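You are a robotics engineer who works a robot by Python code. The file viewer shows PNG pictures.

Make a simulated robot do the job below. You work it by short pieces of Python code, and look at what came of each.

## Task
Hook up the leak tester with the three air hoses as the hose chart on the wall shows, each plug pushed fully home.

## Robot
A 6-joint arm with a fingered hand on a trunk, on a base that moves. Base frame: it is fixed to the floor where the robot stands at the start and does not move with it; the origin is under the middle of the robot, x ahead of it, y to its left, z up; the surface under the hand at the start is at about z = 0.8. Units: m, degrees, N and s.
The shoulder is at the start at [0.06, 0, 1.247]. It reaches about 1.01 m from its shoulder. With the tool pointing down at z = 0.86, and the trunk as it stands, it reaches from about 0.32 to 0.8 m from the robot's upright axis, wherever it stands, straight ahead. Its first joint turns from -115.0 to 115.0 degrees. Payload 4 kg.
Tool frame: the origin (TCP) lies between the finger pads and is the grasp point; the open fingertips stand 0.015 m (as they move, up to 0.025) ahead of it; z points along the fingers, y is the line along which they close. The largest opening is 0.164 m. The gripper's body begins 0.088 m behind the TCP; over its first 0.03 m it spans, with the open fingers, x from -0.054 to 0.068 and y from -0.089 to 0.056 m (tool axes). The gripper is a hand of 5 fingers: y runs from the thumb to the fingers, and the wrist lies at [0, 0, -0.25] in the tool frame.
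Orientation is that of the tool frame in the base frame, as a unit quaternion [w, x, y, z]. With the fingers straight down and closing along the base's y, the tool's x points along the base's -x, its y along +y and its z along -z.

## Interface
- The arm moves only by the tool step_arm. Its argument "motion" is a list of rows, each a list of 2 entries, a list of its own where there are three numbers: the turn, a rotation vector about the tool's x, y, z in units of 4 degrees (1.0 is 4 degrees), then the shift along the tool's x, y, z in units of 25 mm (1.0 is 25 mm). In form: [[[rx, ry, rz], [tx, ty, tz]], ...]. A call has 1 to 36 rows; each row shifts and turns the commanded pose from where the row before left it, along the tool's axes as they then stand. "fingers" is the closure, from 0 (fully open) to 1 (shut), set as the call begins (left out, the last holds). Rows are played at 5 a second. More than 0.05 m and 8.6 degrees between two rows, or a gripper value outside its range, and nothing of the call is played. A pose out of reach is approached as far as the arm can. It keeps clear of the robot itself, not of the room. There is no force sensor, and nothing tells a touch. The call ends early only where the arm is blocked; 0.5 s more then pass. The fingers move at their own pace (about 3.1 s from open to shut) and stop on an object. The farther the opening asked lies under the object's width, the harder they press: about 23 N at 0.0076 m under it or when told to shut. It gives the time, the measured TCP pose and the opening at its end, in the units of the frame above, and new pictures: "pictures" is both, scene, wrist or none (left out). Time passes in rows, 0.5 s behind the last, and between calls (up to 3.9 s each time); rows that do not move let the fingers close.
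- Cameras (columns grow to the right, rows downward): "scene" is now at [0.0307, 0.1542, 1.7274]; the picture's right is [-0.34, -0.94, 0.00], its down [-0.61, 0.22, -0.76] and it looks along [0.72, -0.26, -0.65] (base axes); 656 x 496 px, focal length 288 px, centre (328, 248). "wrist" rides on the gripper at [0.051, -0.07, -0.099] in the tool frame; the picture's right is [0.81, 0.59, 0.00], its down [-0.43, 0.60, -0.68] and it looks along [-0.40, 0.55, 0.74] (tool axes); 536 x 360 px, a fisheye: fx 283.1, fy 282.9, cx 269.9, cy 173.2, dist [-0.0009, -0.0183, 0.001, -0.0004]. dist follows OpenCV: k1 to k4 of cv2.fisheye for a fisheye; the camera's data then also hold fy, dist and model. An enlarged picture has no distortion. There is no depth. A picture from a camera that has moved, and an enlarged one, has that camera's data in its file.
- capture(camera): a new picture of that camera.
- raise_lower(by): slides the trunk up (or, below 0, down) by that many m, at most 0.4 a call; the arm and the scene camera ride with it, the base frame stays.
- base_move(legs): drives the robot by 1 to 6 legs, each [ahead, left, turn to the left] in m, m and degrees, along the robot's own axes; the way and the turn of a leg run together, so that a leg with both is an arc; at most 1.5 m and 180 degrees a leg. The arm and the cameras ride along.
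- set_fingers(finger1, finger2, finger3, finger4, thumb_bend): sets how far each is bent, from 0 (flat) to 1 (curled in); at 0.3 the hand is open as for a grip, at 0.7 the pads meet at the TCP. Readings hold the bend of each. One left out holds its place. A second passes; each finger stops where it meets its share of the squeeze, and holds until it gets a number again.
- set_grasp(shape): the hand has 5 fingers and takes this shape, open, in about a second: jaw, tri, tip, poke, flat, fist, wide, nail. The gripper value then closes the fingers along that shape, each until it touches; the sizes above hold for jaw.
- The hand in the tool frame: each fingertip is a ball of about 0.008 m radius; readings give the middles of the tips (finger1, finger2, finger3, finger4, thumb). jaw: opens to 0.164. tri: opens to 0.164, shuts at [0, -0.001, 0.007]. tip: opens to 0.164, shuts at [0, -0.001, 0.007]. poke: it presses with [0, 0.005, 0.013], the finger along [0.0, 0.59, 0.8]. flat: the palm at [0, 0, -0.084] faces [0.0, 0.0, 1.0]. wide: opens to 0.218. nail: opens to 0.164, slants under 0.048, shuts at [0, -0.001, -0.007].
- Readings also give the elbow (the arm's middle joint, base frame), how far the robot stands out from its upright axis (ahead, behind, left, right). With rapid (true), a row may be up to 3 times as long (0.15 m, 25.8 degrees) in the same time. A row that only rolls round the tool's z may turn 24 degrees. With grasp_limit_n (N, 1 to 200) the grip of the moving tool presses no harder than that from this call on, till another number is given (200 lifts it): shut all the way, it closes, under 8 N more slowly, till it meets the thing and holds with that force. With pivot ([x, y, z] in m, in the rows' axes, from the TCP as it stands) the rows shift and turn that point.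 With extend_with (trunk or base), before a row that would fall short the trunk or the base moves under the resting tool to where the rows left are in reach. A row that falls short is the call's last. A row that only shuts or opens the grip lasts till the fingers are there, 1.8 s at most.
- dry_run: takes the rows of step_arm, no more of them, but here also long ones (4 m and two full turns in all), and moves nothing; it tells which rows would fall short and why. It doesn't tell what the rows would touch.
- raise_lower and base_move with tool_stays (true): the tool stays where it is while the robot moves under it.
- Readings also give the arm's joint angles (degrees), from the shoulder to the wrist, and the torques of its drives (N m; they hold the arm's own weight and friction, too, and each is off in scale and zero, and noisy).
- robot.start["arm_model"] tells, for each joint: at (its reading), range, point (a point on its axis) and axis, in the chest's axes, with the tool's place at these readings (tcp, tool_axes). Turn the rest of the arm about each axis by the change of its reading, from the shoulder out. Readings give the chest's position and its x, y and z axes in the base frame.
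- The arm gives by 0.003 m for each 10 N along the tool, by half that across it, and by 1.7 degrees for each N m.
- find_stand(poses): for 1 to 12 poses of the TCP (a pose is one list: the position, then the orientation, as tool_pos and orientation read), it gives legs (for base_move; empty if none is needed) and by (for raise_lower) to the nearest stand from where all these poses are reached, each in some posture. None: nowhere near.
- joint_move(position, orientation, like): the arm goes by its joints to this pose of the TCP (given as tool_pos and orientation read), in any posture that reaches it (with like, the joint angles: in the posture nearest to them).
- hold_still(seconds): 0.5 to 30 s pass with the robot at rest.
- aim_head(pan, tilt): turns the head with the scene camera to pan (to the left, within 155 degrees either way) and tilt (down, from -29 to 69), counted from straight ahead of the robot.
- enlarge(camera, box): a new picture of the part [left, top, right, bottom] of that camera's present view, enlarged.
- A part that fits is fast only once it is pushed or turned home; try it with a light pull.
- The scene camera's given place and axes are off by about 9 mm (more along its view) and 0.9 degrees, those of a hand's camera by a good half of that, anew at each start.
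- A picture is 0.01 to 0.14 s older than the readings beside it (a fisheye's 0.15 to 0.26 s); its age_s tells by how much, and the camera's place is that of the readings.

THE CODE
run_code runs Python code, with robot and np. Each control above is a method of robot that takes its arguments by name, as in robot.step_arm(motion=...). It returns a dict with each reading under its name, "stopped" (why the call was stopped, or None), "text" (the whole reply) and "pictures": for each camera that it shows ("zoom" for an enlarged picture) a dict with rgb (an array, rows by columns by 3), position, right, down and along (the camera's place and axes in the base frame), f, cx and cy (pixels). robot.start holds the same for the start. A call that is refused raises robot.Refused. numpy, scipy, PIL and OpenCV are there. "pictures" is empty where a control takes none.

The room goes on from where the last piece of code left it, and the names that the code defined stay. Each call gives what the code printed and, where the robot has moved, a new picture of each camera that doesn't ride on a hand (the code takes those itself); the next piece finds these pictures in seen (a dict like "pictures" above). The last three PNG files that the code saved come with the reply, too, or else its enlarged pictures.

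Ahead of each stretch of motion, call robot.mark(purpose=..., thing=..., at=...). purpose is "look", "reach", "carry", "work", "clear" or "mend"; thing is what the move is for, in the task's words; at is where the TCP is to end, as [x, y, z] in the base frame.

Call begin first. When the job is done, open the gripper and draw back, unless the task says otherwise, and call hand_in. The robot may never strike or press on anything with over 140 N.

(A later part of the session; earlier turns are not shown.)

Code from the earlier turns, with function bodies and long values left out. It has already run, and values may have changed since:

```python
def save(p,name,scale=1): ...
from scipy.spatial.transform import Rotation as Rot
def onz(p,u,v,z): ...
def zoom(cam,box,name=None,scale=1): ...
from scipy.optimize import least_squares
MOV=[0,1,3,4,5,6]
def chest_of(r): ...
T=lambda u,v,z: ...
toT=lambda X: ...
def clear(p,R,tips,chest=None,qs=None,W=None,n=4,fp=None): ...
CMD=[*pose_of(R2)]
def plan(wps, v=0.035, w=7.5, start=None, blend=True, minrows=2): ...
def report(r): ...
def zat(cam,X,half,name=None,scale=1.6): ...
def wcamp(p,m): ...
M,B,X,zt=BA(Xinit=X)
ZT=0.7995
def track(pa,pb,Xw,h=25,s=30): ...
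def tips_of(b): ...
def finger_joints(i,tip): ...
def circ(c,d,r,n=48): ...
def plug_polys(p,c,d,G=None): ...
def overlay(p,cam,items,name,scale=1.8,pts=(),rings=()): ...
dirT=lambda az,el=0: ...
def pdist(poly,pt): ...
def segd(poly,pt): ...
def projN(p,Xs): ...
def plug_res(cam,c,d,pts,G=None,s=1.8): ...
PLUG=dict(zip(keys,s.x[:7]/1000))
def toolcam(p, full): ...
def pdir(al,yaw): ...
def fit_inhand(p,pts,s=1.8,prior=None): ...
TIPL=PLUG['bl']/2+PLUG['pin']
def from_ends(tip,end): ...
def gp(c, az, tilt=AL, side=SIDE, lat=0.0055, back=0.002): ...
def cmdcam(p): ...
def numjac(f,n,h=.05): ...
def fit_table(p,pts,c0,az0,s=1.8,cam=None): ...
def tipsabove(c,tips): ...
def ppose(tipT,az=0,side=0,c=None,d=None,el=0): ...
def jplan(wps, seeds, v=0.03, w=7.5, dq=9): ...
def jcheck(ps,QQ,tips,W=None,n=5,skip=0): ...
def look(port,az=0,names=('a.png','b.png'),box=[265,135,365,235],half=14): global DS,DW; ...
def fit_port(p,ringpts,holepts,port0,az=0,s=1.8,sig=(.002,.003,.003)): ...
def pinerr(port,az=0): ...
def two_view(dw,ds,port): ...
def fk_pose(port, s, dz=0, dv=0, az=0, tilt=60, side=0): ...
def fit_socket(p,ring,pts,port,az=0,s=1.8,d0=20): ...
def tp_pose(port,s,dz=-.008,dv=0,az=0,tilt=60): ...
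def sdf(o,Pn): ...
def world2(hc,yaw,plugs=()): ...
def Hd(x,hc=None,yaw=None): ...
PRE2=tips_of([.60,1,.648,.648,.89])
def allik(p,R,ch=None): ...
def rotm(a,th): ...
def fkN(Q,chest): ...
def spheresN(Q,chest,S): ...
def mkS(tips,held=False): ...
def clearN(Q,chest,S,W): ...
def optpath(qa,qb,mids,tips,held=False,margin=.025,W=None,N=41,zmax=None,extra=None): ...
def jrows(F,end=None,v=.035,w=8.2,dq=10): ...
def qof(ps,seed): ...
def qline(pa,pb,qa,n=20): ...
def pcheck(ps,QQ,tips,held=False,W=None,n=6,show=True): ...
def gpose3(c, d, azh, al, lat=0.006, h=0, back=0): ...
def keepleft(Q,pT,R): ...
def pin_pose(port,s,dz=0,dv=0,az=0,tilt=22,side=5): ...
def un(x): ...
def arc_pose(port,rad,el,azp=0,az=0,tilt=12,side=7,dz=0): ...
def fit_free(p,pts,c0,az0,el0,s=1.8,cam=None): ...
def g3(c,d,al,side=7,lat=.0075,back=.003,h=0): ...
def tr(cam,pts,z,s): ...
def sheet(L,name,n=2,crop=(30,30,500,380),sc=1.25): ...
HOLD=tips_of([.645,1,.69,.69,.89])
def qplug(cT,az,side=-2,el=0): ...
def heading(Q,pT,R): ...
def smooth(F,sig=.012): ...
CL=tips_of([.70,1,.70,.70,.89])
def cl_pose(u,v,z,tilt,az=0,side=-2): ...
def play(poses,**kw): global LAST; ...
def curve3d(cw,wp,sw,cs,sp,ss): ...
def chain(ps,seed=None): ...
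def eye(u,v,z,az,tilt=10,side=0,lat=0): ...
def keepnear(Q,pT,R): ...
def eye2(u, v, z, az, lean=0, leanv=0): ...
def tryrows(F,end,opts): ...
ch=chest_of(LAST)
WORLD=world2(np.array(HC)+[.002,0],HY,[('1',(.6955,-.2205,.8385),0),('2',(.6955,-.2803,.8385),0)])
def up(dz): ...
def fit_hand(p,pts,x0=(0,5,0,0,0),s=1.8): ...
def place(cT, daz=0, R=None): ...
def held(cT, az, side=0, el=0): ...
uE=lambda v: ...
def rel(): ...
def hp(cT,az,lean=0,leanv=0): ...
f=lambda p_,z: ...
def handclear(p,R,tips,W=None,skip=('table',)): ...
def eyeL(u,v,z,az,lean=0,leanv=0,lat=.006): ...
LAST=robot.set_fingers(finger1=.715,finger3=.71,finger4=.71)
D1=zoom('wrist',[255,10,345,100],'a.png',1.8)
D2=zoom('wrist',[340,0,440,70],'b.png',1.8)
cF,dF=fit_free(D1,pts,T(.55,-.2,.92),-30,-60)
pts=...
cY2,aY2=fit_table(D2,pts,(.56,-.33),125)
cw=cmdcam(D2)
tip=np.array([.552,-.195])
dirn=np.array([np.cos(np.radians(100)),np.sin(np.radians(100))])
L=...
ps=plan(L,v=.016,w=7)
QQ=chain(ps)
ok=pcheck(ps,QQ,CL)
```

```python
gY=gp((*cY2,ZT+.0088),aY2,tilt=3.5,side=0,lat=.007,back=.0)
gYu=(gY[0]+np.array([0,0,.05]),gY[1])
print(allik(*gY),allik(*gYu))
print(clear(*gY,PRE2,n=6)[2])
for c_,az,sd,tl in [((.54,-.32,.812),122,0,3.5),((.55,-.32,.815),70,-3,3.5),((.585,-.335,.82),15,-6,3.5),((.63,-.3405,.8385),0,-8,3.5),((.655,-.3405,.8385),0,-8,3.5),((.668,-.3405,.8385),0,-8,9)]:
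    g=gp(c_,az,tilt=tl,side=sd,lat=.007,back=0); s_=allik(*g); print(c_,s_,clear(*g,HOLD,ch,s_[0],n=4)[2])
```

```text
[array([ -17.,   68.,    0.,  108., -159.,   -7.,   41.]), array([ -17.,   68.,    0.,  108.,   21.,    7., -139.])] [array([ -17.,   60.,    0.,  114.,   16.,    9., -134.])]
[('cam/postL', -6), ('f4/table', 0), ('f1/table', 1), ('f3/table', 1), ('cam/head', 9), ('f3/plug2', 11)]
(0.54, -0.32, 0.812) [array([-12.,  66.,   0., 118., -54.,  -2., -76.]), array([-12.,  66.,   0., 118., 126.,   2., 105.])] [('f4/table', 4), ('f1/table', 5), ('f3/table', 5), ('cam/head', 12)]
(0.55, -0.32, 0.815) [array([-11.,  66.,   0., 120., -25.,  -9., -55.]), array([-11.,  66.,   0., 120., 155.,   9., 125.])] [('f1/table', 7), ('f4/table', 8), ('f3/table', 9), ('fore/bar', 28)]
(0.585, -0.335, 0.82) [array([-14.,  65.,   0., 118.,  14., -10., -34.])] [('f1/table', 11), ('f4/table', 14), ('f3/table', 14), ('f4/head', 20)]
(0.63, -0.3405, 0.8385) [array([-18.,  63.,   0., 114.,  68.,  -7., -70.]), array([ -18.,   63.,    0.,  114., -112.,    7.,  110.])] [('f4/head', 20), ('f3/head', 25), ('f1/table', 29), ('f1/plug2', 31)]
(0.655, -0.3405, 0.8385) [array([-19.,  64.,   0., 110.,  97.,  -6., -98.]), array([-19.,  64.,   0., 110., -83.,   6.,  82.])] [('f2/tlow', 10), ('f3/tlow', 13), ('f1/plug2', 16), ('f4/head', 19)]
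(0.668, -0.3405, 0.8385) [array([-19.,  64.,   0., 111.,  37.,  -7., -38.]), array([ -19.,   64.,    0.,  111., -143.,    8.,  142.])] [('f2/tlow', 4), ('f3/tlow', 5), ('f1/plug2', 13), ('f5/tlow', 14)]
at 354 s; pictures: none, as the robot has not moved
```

```python
gY=gp((*cY2,ZT+.0088),126,tilt=3,side=0,lat=.007,back=.0)
gYu=gp((cY2[0],cY2[1]+.002,ZT+.075),126,tilt=3,side=0,lat=.007,back=.0)
print(clear(*gY,PRE2,n=6)[2])
qa=qof(tuple(CMD),LAST['joint angles']); u1=eye2(.53,-.045,.90,-105,10); q1_=qof(u1,qa)
qb=qof(gYu,[-17,58,0,115,14,10,-142]); print(qb)
m1=qof(eye2(.575,-.13,.95,-30,8),[-40,45,0,125,10,15,50]); m2=qof(eye2(.605,-.24,.94,60,4),[-27,47,0,120,5,15,-55])
F=smooth(np.r_[qline(tuple(CMD),u1,qa),optpath(q1_,qb,[m1,m2],PRE2,margin=.03,extra=lambda Q,pT,R:np.r_[np.maximum(7-Q[:,5],0),np.maximum(.885-pT[:,2],0)[:-3]*300])],.012)
ps,QQ=jrows(F,gYu,v=.035,w=8.3,dq=12); ok=pcheck(ps,QQ,PRE2); print(QQ[::4].round(0))
```

```text
[('f4/table', 0), ('f1/table', 1), ('f3/table', 1), ('cam/postL', 5), ('cam/head', 9), ('f4/plug2', 13)]
[ -17.9657   57.0758    0.      115.6982   10.5737    9.8591 -138.1944]
32 rows [('cam/postL', (5, 31)), ('f4/plug2', (31, 28)), ('f4/tlow', (31, 29)), ('f1/table', (32, 0)), ('f3/plug1', (37, 26)), ('f4/gauges', (55, 28))]
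qmin [ -61.   52.    0.  116.    3.   10. -138.] qmax [-18.  62.   0. 125.  25.  15. 126.]
[[0.524, -0.035, 0.851], [0.538, -0.054, 0.906], [0.551, -0.075, 0.904], [0.564, -0.095, 0.903], [0.575, -0.114, 0.901], [0.586, -0.131, 0.9], [0.598, -0.15, 0.899], [0.608, -0.174, 0.896], [0.617, -0.208, 0.892], [0.621, -0.254, 0.887], [0.617, -0.303, 0.882]]
every row is in reach
[[ -61.   62.    0.  119.   25.   11.  126.]
 [ -57.   52.    0.  125.   16.   13.  107.]
 [ -52.   53.    0.  123.   12.   14.   73.]
 [ -48.   53.    0.  122.    8.   14.   40.]
 [ -44.   54.    0.  120.    5.   15.    7.]
 [ -40.   55.    0.  118.    3.   15.  -28.]
 [ -33.   55.    0.  117.    4.   14.  -69.]
 [ -23.   56.    0.  116.    8.   12. -115.]]
at 355 s; pictures: scene
```

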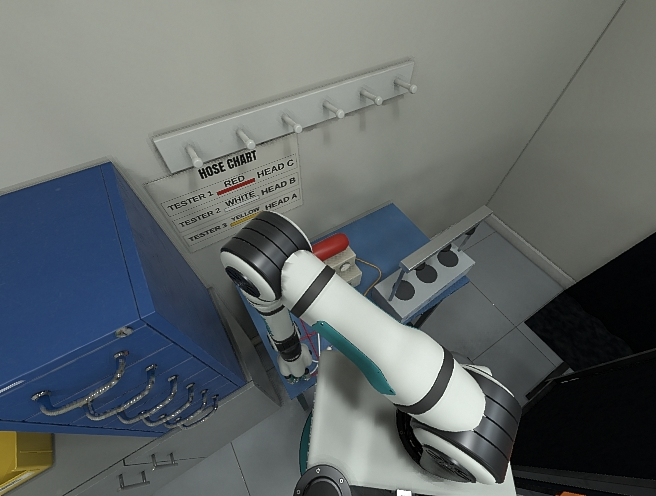

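```python
gYu=gp((cY2[0]+.002,cY2[1]+.008,ZT+.085),128,tilt=1,side=0,lat=.007,back=.0)
qb=qof(gYu,[-17,58,0,115,14,10,-142])
F=smooth(np.r_[qline(tuple(CMD),u1,qa),optpath(q1_,qb,[m1,m2],PRE2,margin=.03,extra=lambda Q,pT,R:np.r_[np.maximum(7-Q[:,5],0),np.maximum(.92-pT[:,2],0)[4:-3]*200])],.012)
ps,QQ=jrows(F,gYu,v=.035,w=8.3,dq=12); ok=pcheck(ps,QQ,PRE2)
if ok:
    robot.mark(purpose='clear',thing='white hose',at=u1[0].tolist())
    LAST=robot.set_fingers(finger1=.60,finger3=.648,finger4=.648)
    r=play(ps[:5],pictures='wrist'); save(r['pictures']['wrist'],'w.png',2)
```

```text
32 rows [('cam/postL', (12, 31)), ('f1/table', (32, 0)), ('f4/tlow', (37, 31)), ('f4/plug2', (41, 31)), ('f4/gauges', (54, 29)), ('f4/tup', (64, 29))]
qmin [ -61.   39.    0.  118.   -1.    8. -133.] qmax [-20.  62.   0. 129.  25.  16. 126.]
[[0.524, -0.035, 0.851], [0.537, -0.054, 0.913], [0.549, -0.075, 0.927], [0.559, -0.096, 0.94], [0.569, -0.115, 0.955], [0.579, -0.134, 0.969], [0.59, -0.153, 0.978], [0.602, -0.177, 0.979], [0.614, -0.21, 0.964], [0.621, -0.252, 0.933], [0.619, -0.297, 0.895]]
every row is in reach
t 357.7 stop None T [ 0.5454 -0.0608  0.9168] err(mm,T) [ 4.4  0.4 -0.7] rot [ 0.1 -0.3  0.2] w 0.031 q [-56.9, 49.7, 0.0, 126.3, 14.7, 13.0, 107.9] tau [0.97, -18.61, 1.99, -2.31, 0.53, 0.37, -0.4]
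at 358 s; pictures: scene, w.png
```

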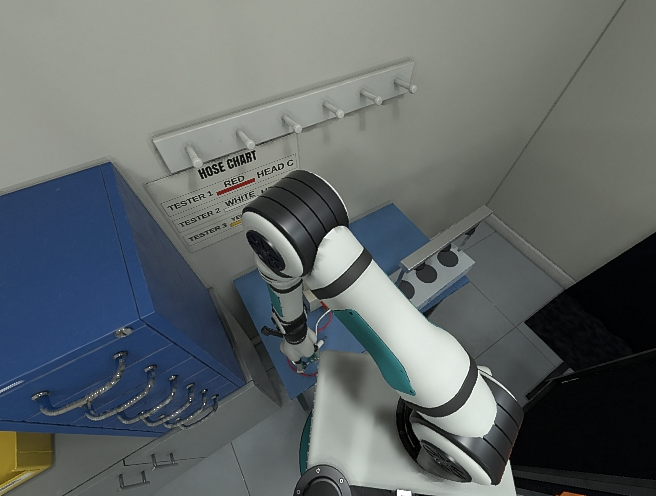

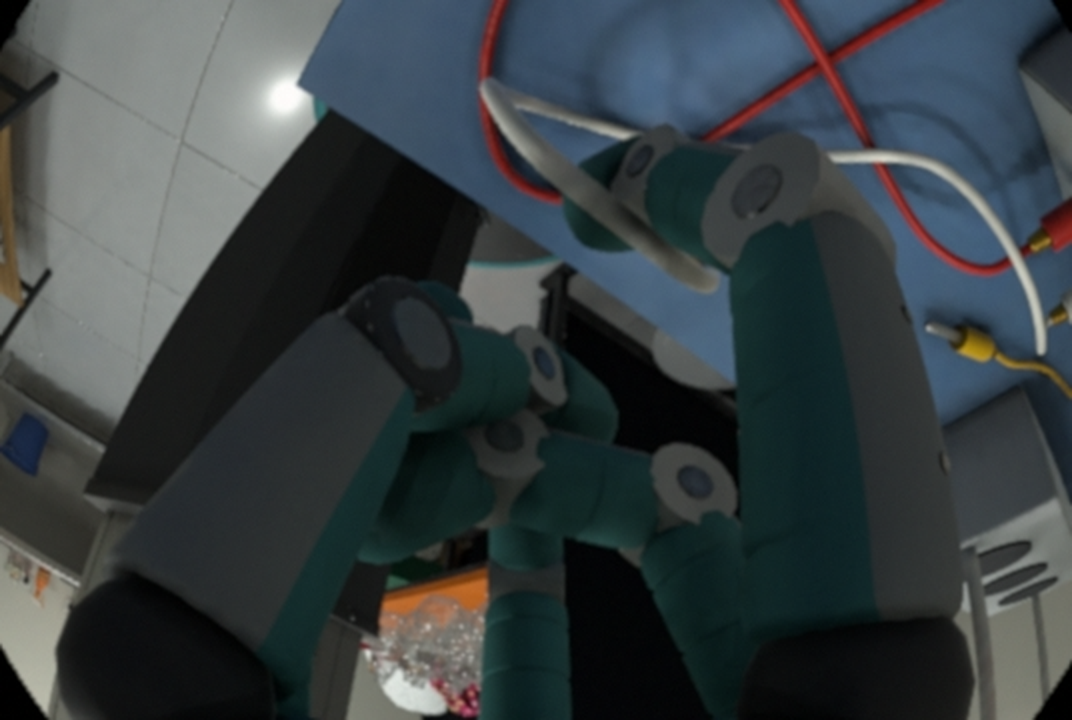

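```python
DS=zat('scene',T(.54,-.12,.85),35,'s.png',1.6)
LAST=robot.set_fingers(finger1=.33); print(LAST['bend'])
w=robot.capture(camera='wrist')['pictures']['wrist']; save(w,'w.png',2)
```

```text
[0.37, 1.0, 0.64, 0.64, 0.87]
at 359 s; pictures: scene, s.png, w.png
```

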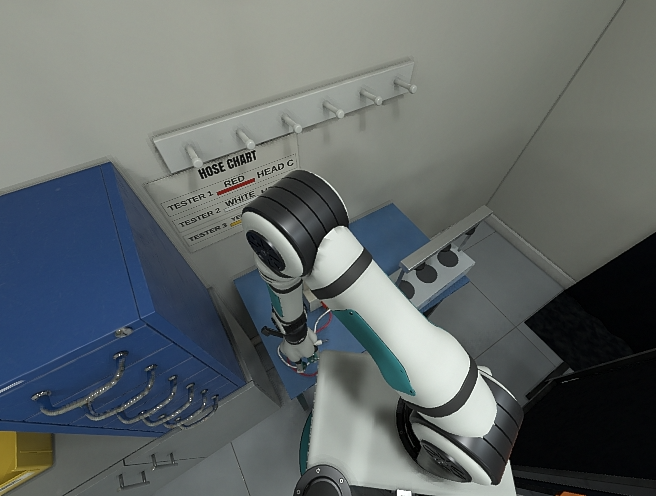

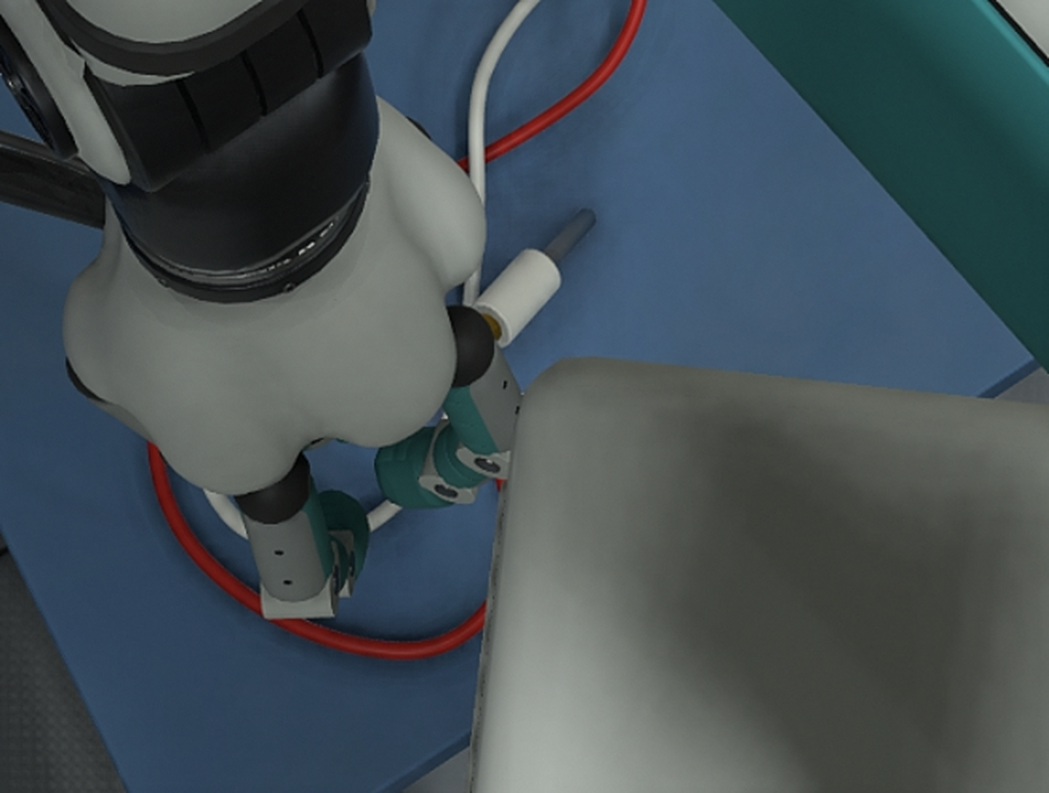

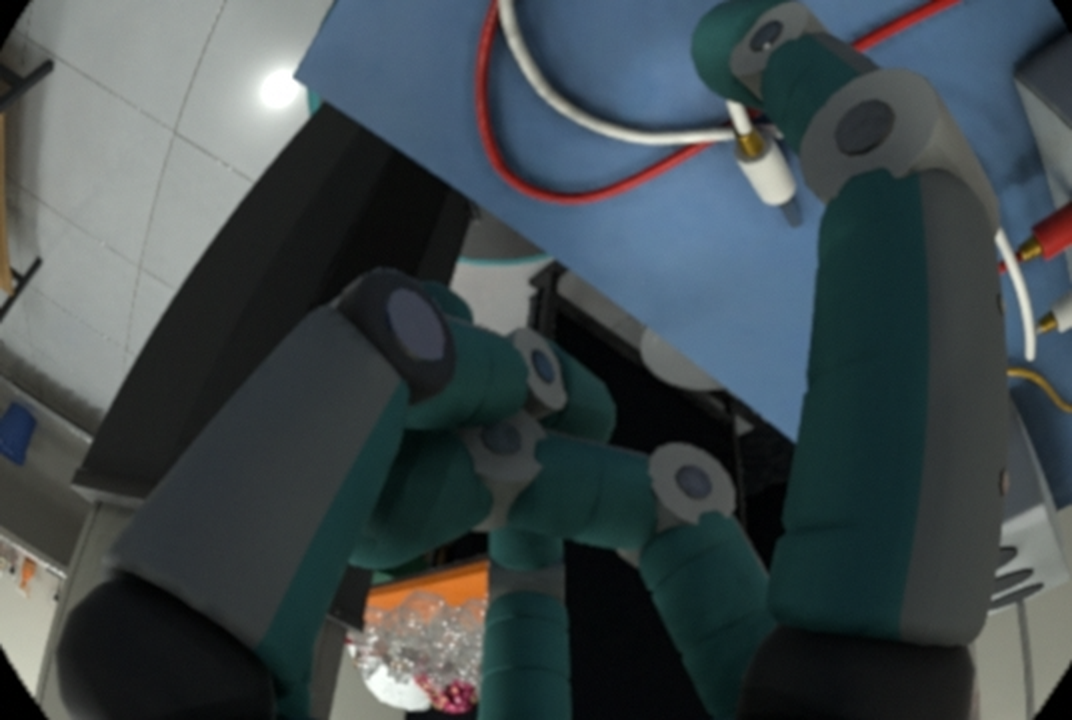

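```python
robot.mark(purpose='reach',thing='yellow hose plug',at=gY[0].tolist())
LAST=robot.set_fingers(finger1=.60)
r=play(ps[5:],pictures='wrist'); save(r['pictures']['wrist'],'w.png',2)
DS=zat('scene',T(.59,-.2,.82),55,'s.png',1.6)
```

```text
t 366.4 stop None T [ 0.6199 -0.3031  0.8893] err(mm,T) [ 1.6 -2.2 -2. ] rot [-0.1 -0.3  0. ] w 0.0312 q [-19.6, 54.9, 0.0, 118.4, 5.5, 7.1, -133.5] tau [1.16, -20.66, 2.09, -2.74, 0.06, 0.06, -0.22]
at 366 s; pictures: scene, w.png, s.png
```

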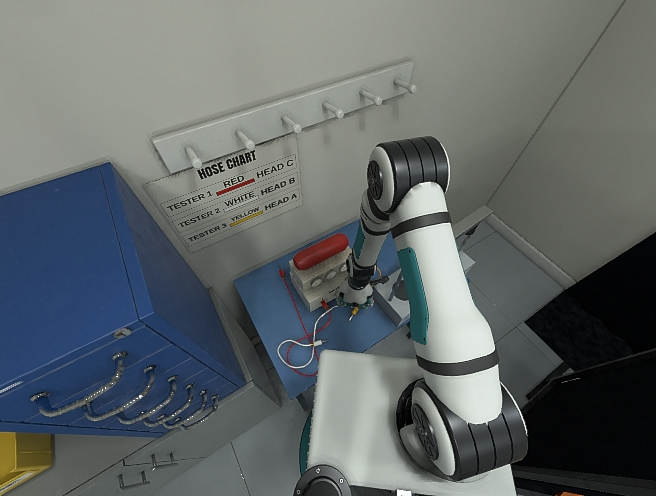

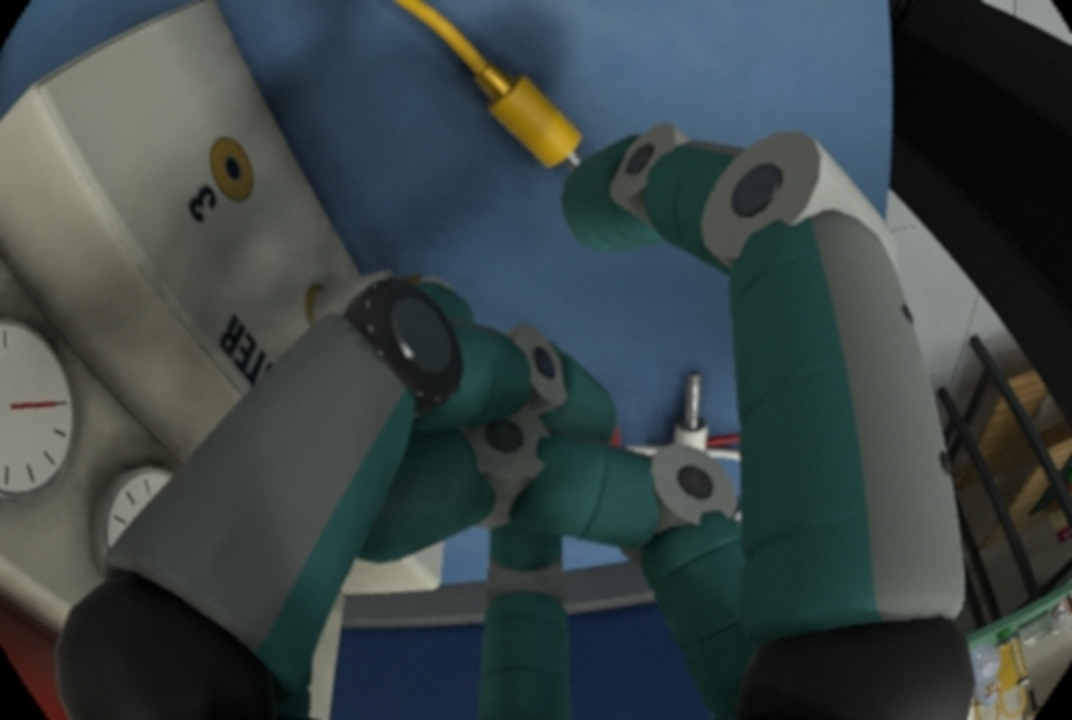

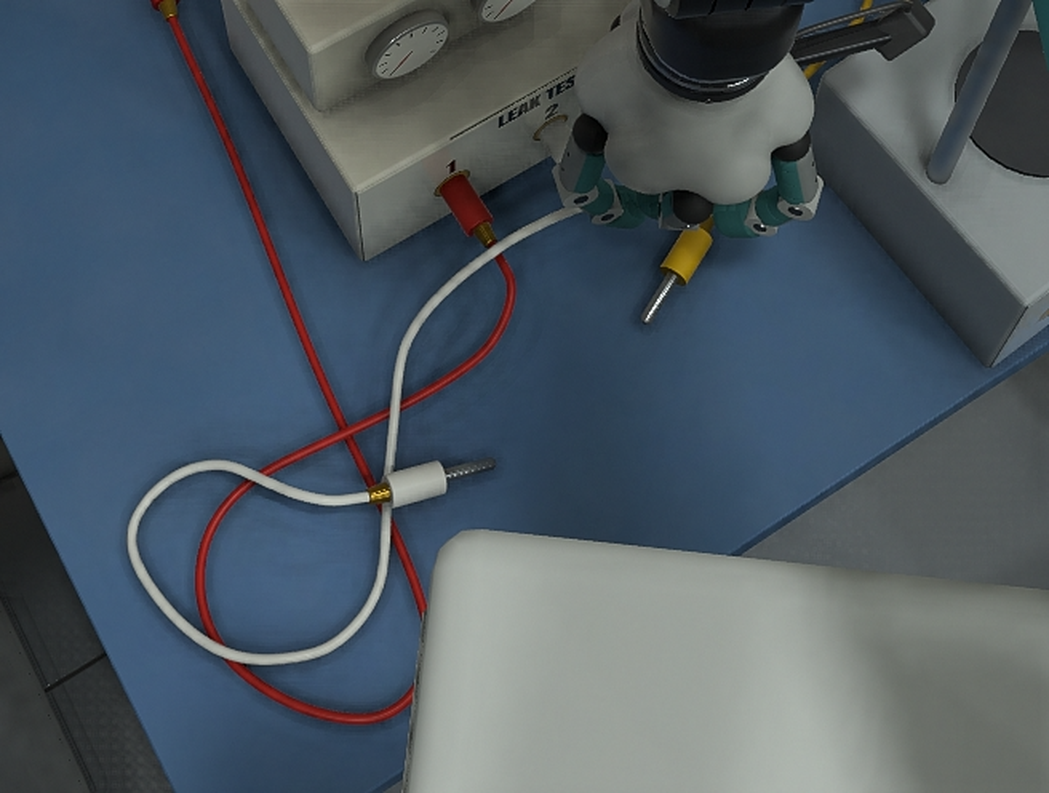

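```python
D1=zoom('wrist',[205,0,325,110],'a.png',1.8)
overlay(D1,cmdcam(D1),[(T(*cY2,ZT+PLUG['br']),dirT(aY2))],'a.png')
DS=zat('scene',T(.58,-.41,.95),25,'s.png',1.6)
```

```text
at 366 s; pictures: a.png, s.png
```

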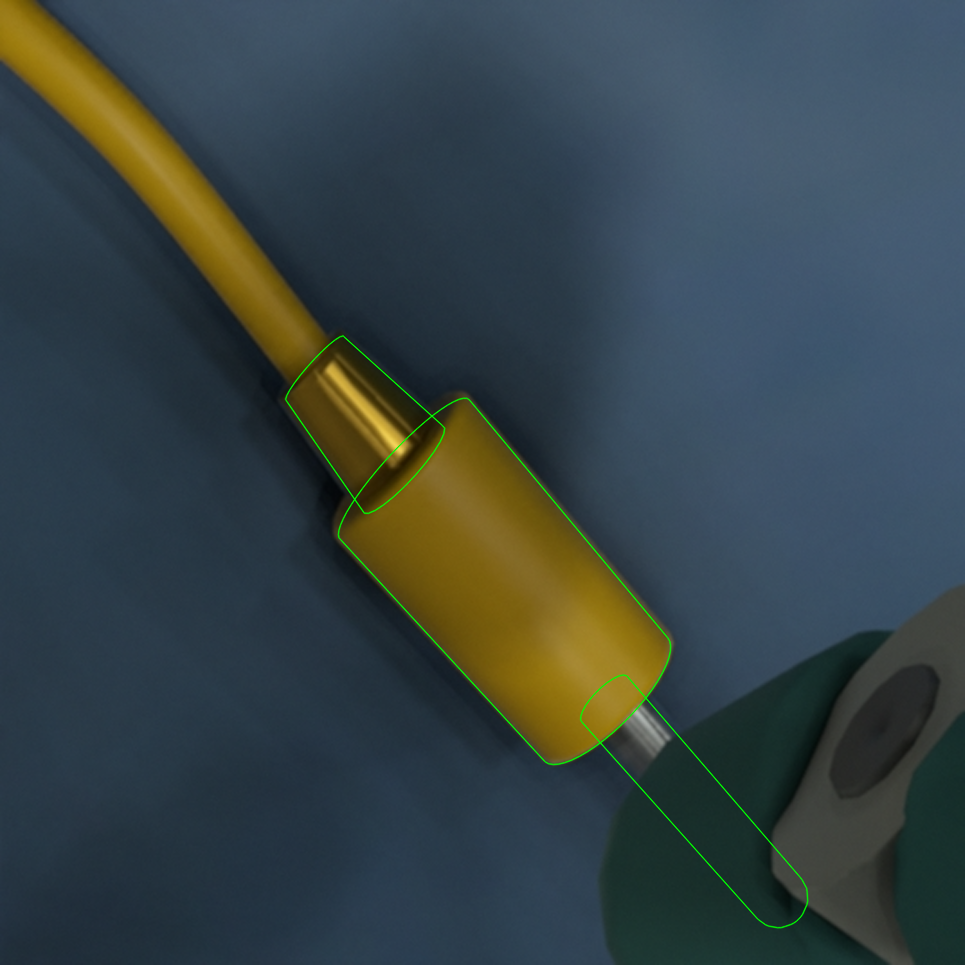

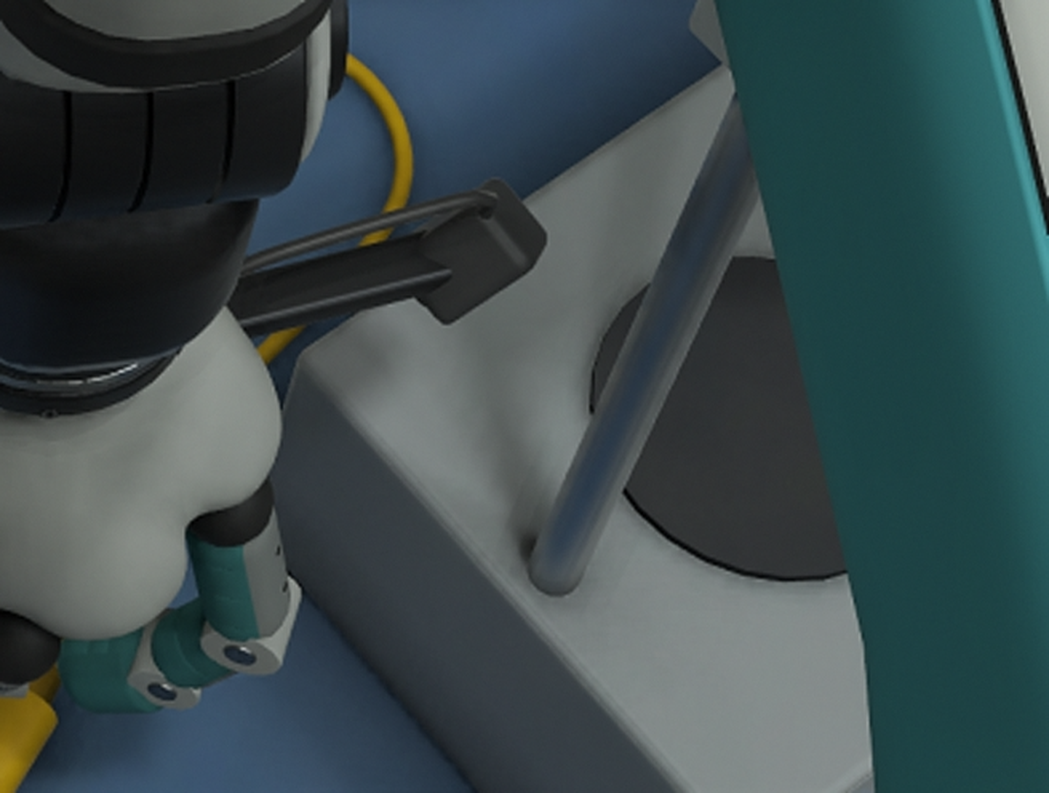

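```python
gY=gp((*cY2,ZT+.0094),127,tilt=1.5,side=0,lat=.007,back=-.001)
ps=plan([gY],v=.016); QQ=chain(ps); ok=pcheck(ps,QQ,PRE2,show=False)
if ok:
    r=play(ps); print(r['bend'])
    LAST=robot.set_fingers(finger1=.657,finger3=.70,finger4=.70); print(LAST['bend'],LAST['fingertips']); report(LAST)
    D1=zoom('wrist',[205,85,365,245],'a.png',1.8)
```

```text
7 rows [('f4/table', (1, 6)), ('cam/postL', (5, 6)), ('f4/plug2', (11, 5)), ('cam/head', (11, 6)), ('f4/tlow', (23, 3)), ('cam/discA', (31, 6))]
qmin [ -20.   55.    0.  110.    5.    4. -140.] qmax [ -19.   67.    0.  118.   12.    7. -133.]
every row is in reach
t 368.2 stop None T [ 0.6183 -0.309   0.8152] err(mm,T) [ 2.5 -0.7 -0.5] rot [ 0.2 -0.2 -0. ] w 0.0303 q [-18.4, 67.2, 0.0, 109.9, 16.2, 4.1, -144.5] tau [1.5, -20.75, 2.05, -1.59, 0.22, 0.12, -0.28]
[0.6, 1.0, 0.64, 0.64, 0.88]
[0.63, 1.0, 0.67, 0.69, 0.87] [[0.0198, -0.0061, 0.0075], [-0.0134, -0.0163, -0.0515], [-0.0067, 0.0111, 0.0086], [-0.0086, -0.0034, 0.0079], [0.0005, 0.0178, -0.0193]]
t 369.5 stop None T [ 0.6169 -0.3091  0.8171] err(mm,T) [ 1.  -0.8  1.4] rot [ 0.2 -0.2 -0.1] w 0.026 q [-18.4, 66.9, 0.0, 110.1, 15.4, 4.3, -143.5] tau [1.54, -17.83, 1.99, -2.17, 0.08, 0.11, -0.21]
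at 369 s; pictures: scene, a.png
```

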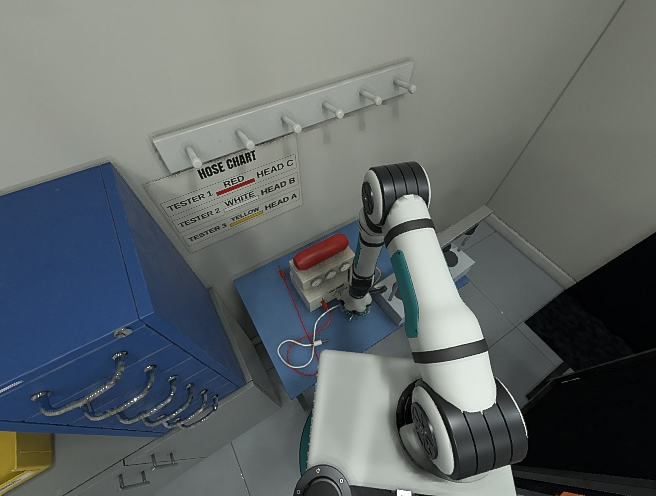

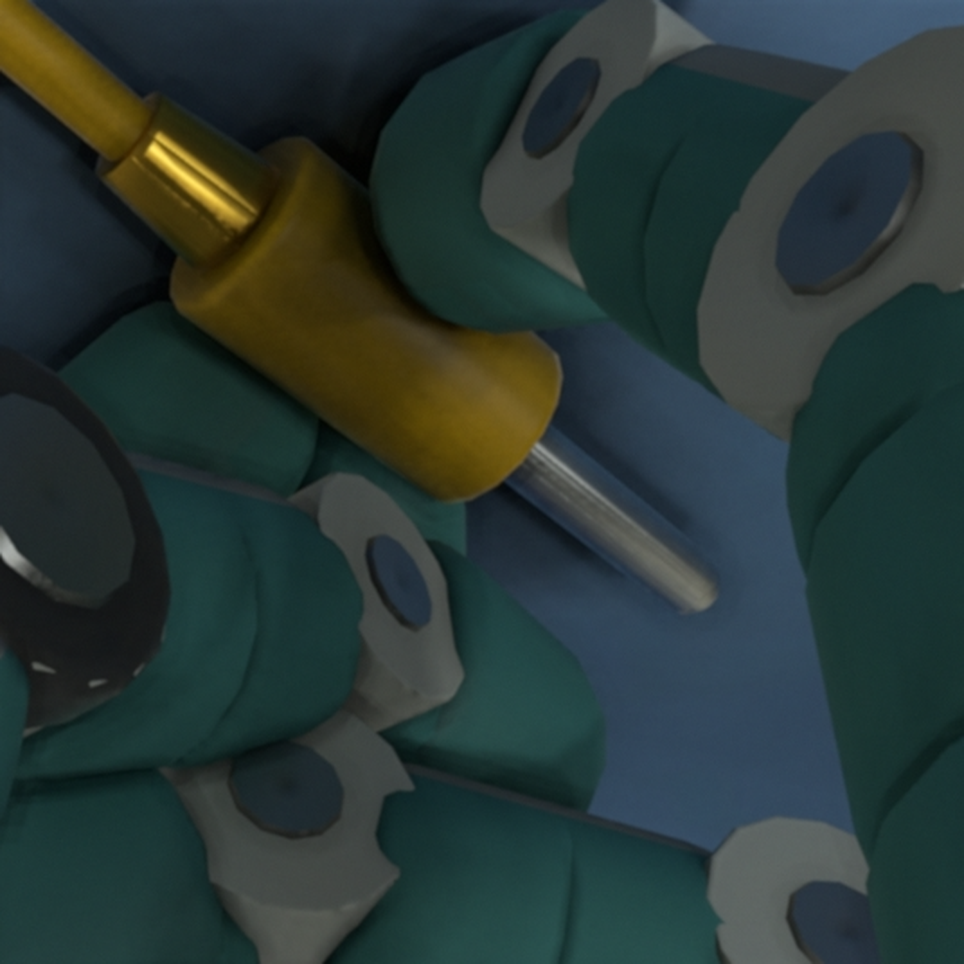

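```python
robot.mark(purpose='carry',thing='yellow hose plug to tester port 3',at=T(.65,-.347,.845).tolist())
def upv(dz,d=0,az=115): return (CMD[0]+np.array([0,0,dz])+dirT(az)*d,CMD[1])
r=play([upv(.001,.001),upv(.0018,.002),upv(.002,.003),upv(.003,.004),upv(.003,.005),upv(.0045,.007),upv(.006,.010),upv(.007,.012)]); print(r['bend'],r['fingertips'])
D1=zoom('wrist',[205,85,365,245],'a.png',1.8)
```

```text
t 371.7 stop None T [ 0.6134 -0.2994  0.8214] err(mm,T) [ 2.7 -2.  -1.3] rot [ 0.2 -0.1 -0.1] w 0.0261 q [-19.6, 65.9, 0.0, 112.0, 20.2, 3.4, -147.2] tau [1.27, -21.23, 1.99, -2.35, 0.21, 0.25, -0.31]
[0.63, 1.0, 0.69, 0.71, 0.86] [[0.0214, -0.0051, 0.0081], [-0.0141, -0.0173, -0.0514], [-0.0039, 0.0088, 0.007], [-0.0061, -0.0034, 0.0063], [0.0005, 0.0178, -0.0193]]
at 372 s; pictures: scene, a.png
```

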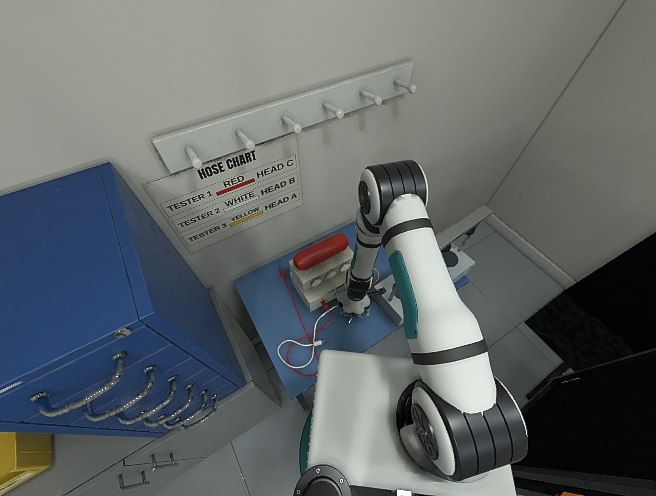

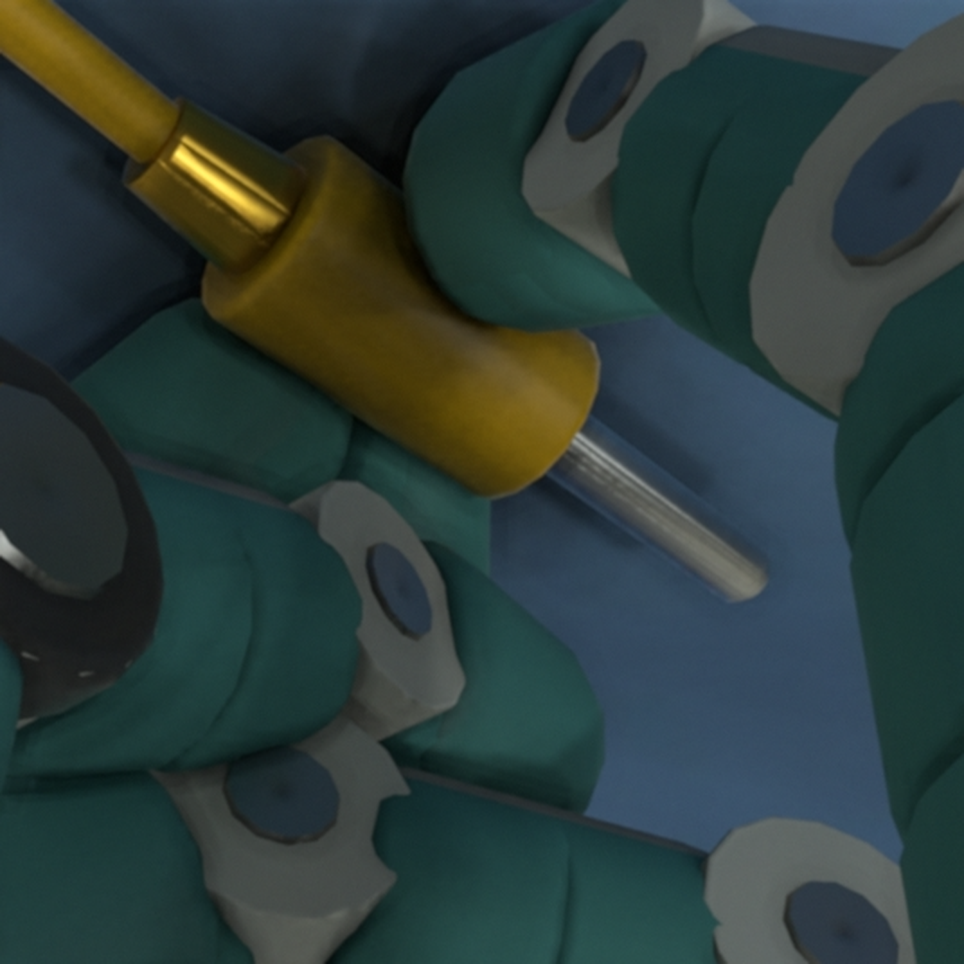

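```python
pts=dict(bar=[(330,137),(370,160),(400,190),(203,290),(215,320),(340,407),(480,494),(520,488),(570,445),(598,380),(590,340),(300,143)],pin=[(595,420),(680,490),(758,558),(552,478),(640,540),(725,600),(765,590)],fer=[(180,100),(235,125),(280,155),(125,180),(170,225),(210,260),(150,125)])
cH,dH,cam=fit_hand(D1,pts,(0,9,2,2,0)); overlay(D1,cam,[(cH,dH)],'a.png'); rel(); print(toT(CMD[0]+CMD[1]@cH), toT(CMD[1]@dH))
```

```text
fwd,left,out(mm),alpha,yaw [-0.6  9.4  2.   2.2 -6.8] sd [0.2 0.2 0.4 0.6 0.3] maxres 4.2
0 axial 0.8 lat 12.6 out -0.7 dist 12.7
2 axial 9.5 lat -14.7 out -2.2 dist 15.0
3 axial -2.9 lat -14.5 out -2.4 dist 14.8
4 axial 18.2 lat -12.3 out -28.8 dist 31.3
[ 0.6034 -0.3034  0.8139] [-0.5028  0.8643 -0.0127]
at 372 s; pictures: a.png
```

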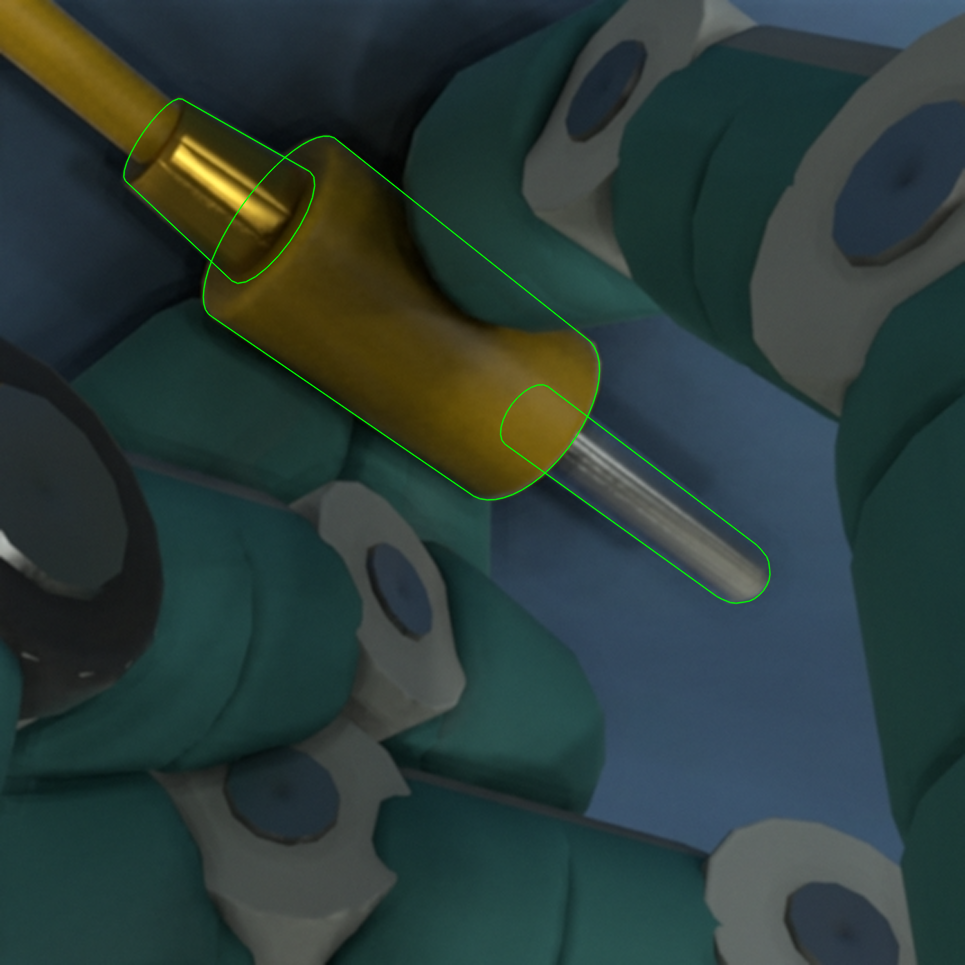

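```python
def track(ref,qa,qb=None,wp=1000,wr=.6,ws=.08,init=None):
    # joint path following the reference poses (mm position, deg orientation) with smooth joints
    N=len(ref); Pp=np.array([r_[0] for r_ in ref]); RR=np.array([r_[1] for r_ in ref]); ch=chest_of(LAST)
    Q0=np.linspace(qa,qb,N+1)[1:] if init is None else np.array(init)
    def full(x):
        Q=np.zeros((N+1,7)); Q[0]=qa; Q[1:-1][:,MOV]=x.reshape(N-1,6); Q[-1]=qb; return Q
    def f(x):
        Q=full(x); p,R,_=fkN(Q[1:],ch)
        er=np.degrees(Rot.from_matrix(R@RR.transpose(0,2,1)).as_rotvec())
        return np.r_[((p-Pp)*wp).ravel(),(er*wr).ravel(),(np.diff(Q,axis=0)*ws).ravel(),(np.diff(Q,2,axis=0)*ws*2).ravel()]
    sol=least_squares(f,Q0[:-1][:,MOV].ravel(),diff_step=None,max_nfev=60,x_scale=5)
    Q=full(sol.x); p,R,_=fkN(Q[1:],ch)
    print('max pos err mm',(np.linalg.norm(p-Pp,axis=1).max()*1000).round(1),'max rot err',np.degrees(Rot.from_matrix(R@RR.transpose(0,2,1)).magnitude()).max().round(1))
    out=[(a,Rot.from_matrix(b).as_matrix()) for a,b in zip(p,R)]; out[-1]=ref[-1]
    return out,Q[1:]
P3=np.array([.6955,-.3405,.8385])
Wp=[held((.567,-.262,.8145),122,0),held((.563,-.275,.816),75,-1),held((.578,-.31,.82),25,-4),held((.61,-.337,.834),2,-8),held((.634,-.3405,.8385),0,-8)]
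ref=plan(Wp,v=.009,w=5.5)
qa=qof(tuple(CMD),LAST['joint angles']); qb=qof(Wp[-1],[-18,63,0,114,68,-7,-70]); print(qa,qb)
ps,QQ=track(ref,qa,qb); ok=pcheck(ps,QQ,HOLD,held=True,n=7); print(QQ[::2].round(0))
```

```text
[ -19.839    65.9854    0.      111.9666   15.6462    3.3474 -142.4898] [ -18.8183   62.5603    0.      112.3923   92.3505   -6.8056 -100.4961]
max pos err mm 0.0 max rot err 1.3
34 rows [('plug/table', (6, 0)), ('cam/postL', (9, 0)), ('f4/plug2', (10, 0)), ('f4/head', (15, 33)), ('plug/tlow', (22, 33)), ('f3/plug1', (43, 0)), ('cam/discA', (44, 0))]
qmin [ -24.   63.    0.  112.  -25.   -8. -137.] qmax [-17.  66.   0. 120.  92.   3. -47.]
[[0.609, -0.295, 0.823], [0.593, -0.278, 0.823], [0.576, -0.259, 0.823], [0.574, -0.262, 0.824], [0.573, -0.269, 0.824], [0.572, -0.276, 0.825], [0.576, -0.289, 0.826], [0.579, -0.302, 0.828], [0.583, -0.316, 0.829], [0.598, -0.332, 0.837], [0.618, -0.346, 0.845], [0.635, -0.348, 0.849]]
every row is in reach
[[ -20.   66.    0.  112.   11.    3. -137.]
 [ -22.   66.    0.  114.    1.    1. -126.]
 [ -23.   65.    0.  117.  -10.   -1. -114.]
 [ -24.   65.    0.  119.  -20.   -3. -104.]
 [ -23.   65.    0.  119.  -24.   -4.  -92.]
 [ -22.   65.    0.  119.  -25.   -5.  -81.]
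 [ -22.   65.    0.  120.  -24.   -5.  -73.]
 [ -21.   65.    0.  120.  -21.   -6.  -65.]
 [ -20.   65.    0.  120.  -17.   -7.  -60.]
 [ -19.   65.    0.  120.  -12.   -7.  -55.]
 [ -18.   65.    0.  120.   -6.   -8.  -51.]
 [ -18.   65.    0.  120.    1.   -8.  -48.]
 [ -17.   64.    0.  119.   12.   -8.  -48.]
 [ -18.   64.    0.  118.   27.   -7.  -53.]
 [ -18.   63.    0.  117.   47.   -7.  -63.]
 [ -18.   63.    0.  115.   67.   -7.  -77.]
 [ -19.   63.    0.  113.   84.   -7.  -93.]]
at 372 s; pictures: scene
```

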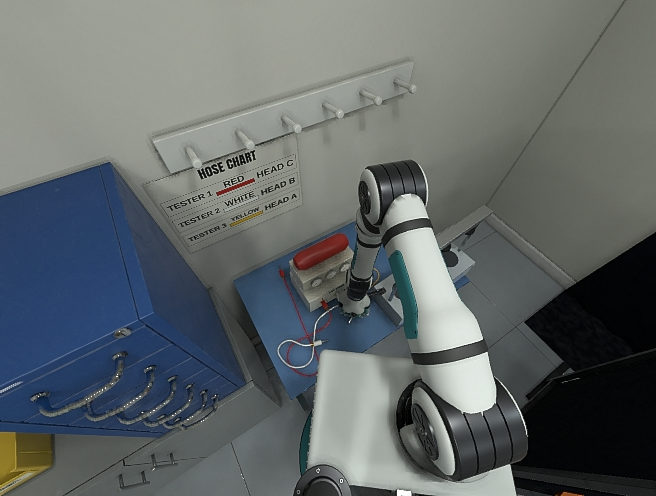

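```python
r=play(ps[:24],pictures='wrist'); save(r['pictures']['wrist'],'w.png',2); print(r['bend'],r['fingertips'])
D1=zoom('wrist',[205,85,365,245]); overlay(D1,wcamp(D1,M['wrist']),[(cH,dH)],'a.png')
DS=zat('scene',T(.66,-.38,.82),50,'s.png',1.6)
```

```text
t 376.9 stop None T [ 0.5814 -0.3118  0.8287] err(mm,T) [ 0.  -0.6 -0.1] rot [-0.   0.1 -0.2] w 0.0226 q [-17.5, 64.4, 0.0, 119.6, 6.3, -8.1, -47.7] tau [0.91, -20.9, 1.95, -0.96, 0.23, -0.03, -0.3]
[0.67, 1.0, 0.67, 0.67, 0.89] [[0.0154, -0.008, 0.0061], [-0.0142, -0.0177, -0.0507], [-0.0085, 0.01, 0.0092], [-0.0116, -0.0028, 0.0096], [-0.0002, 0.0176, -0.0188]]
at 378 s; pictures: scene, w.png, a.png, s.png
```

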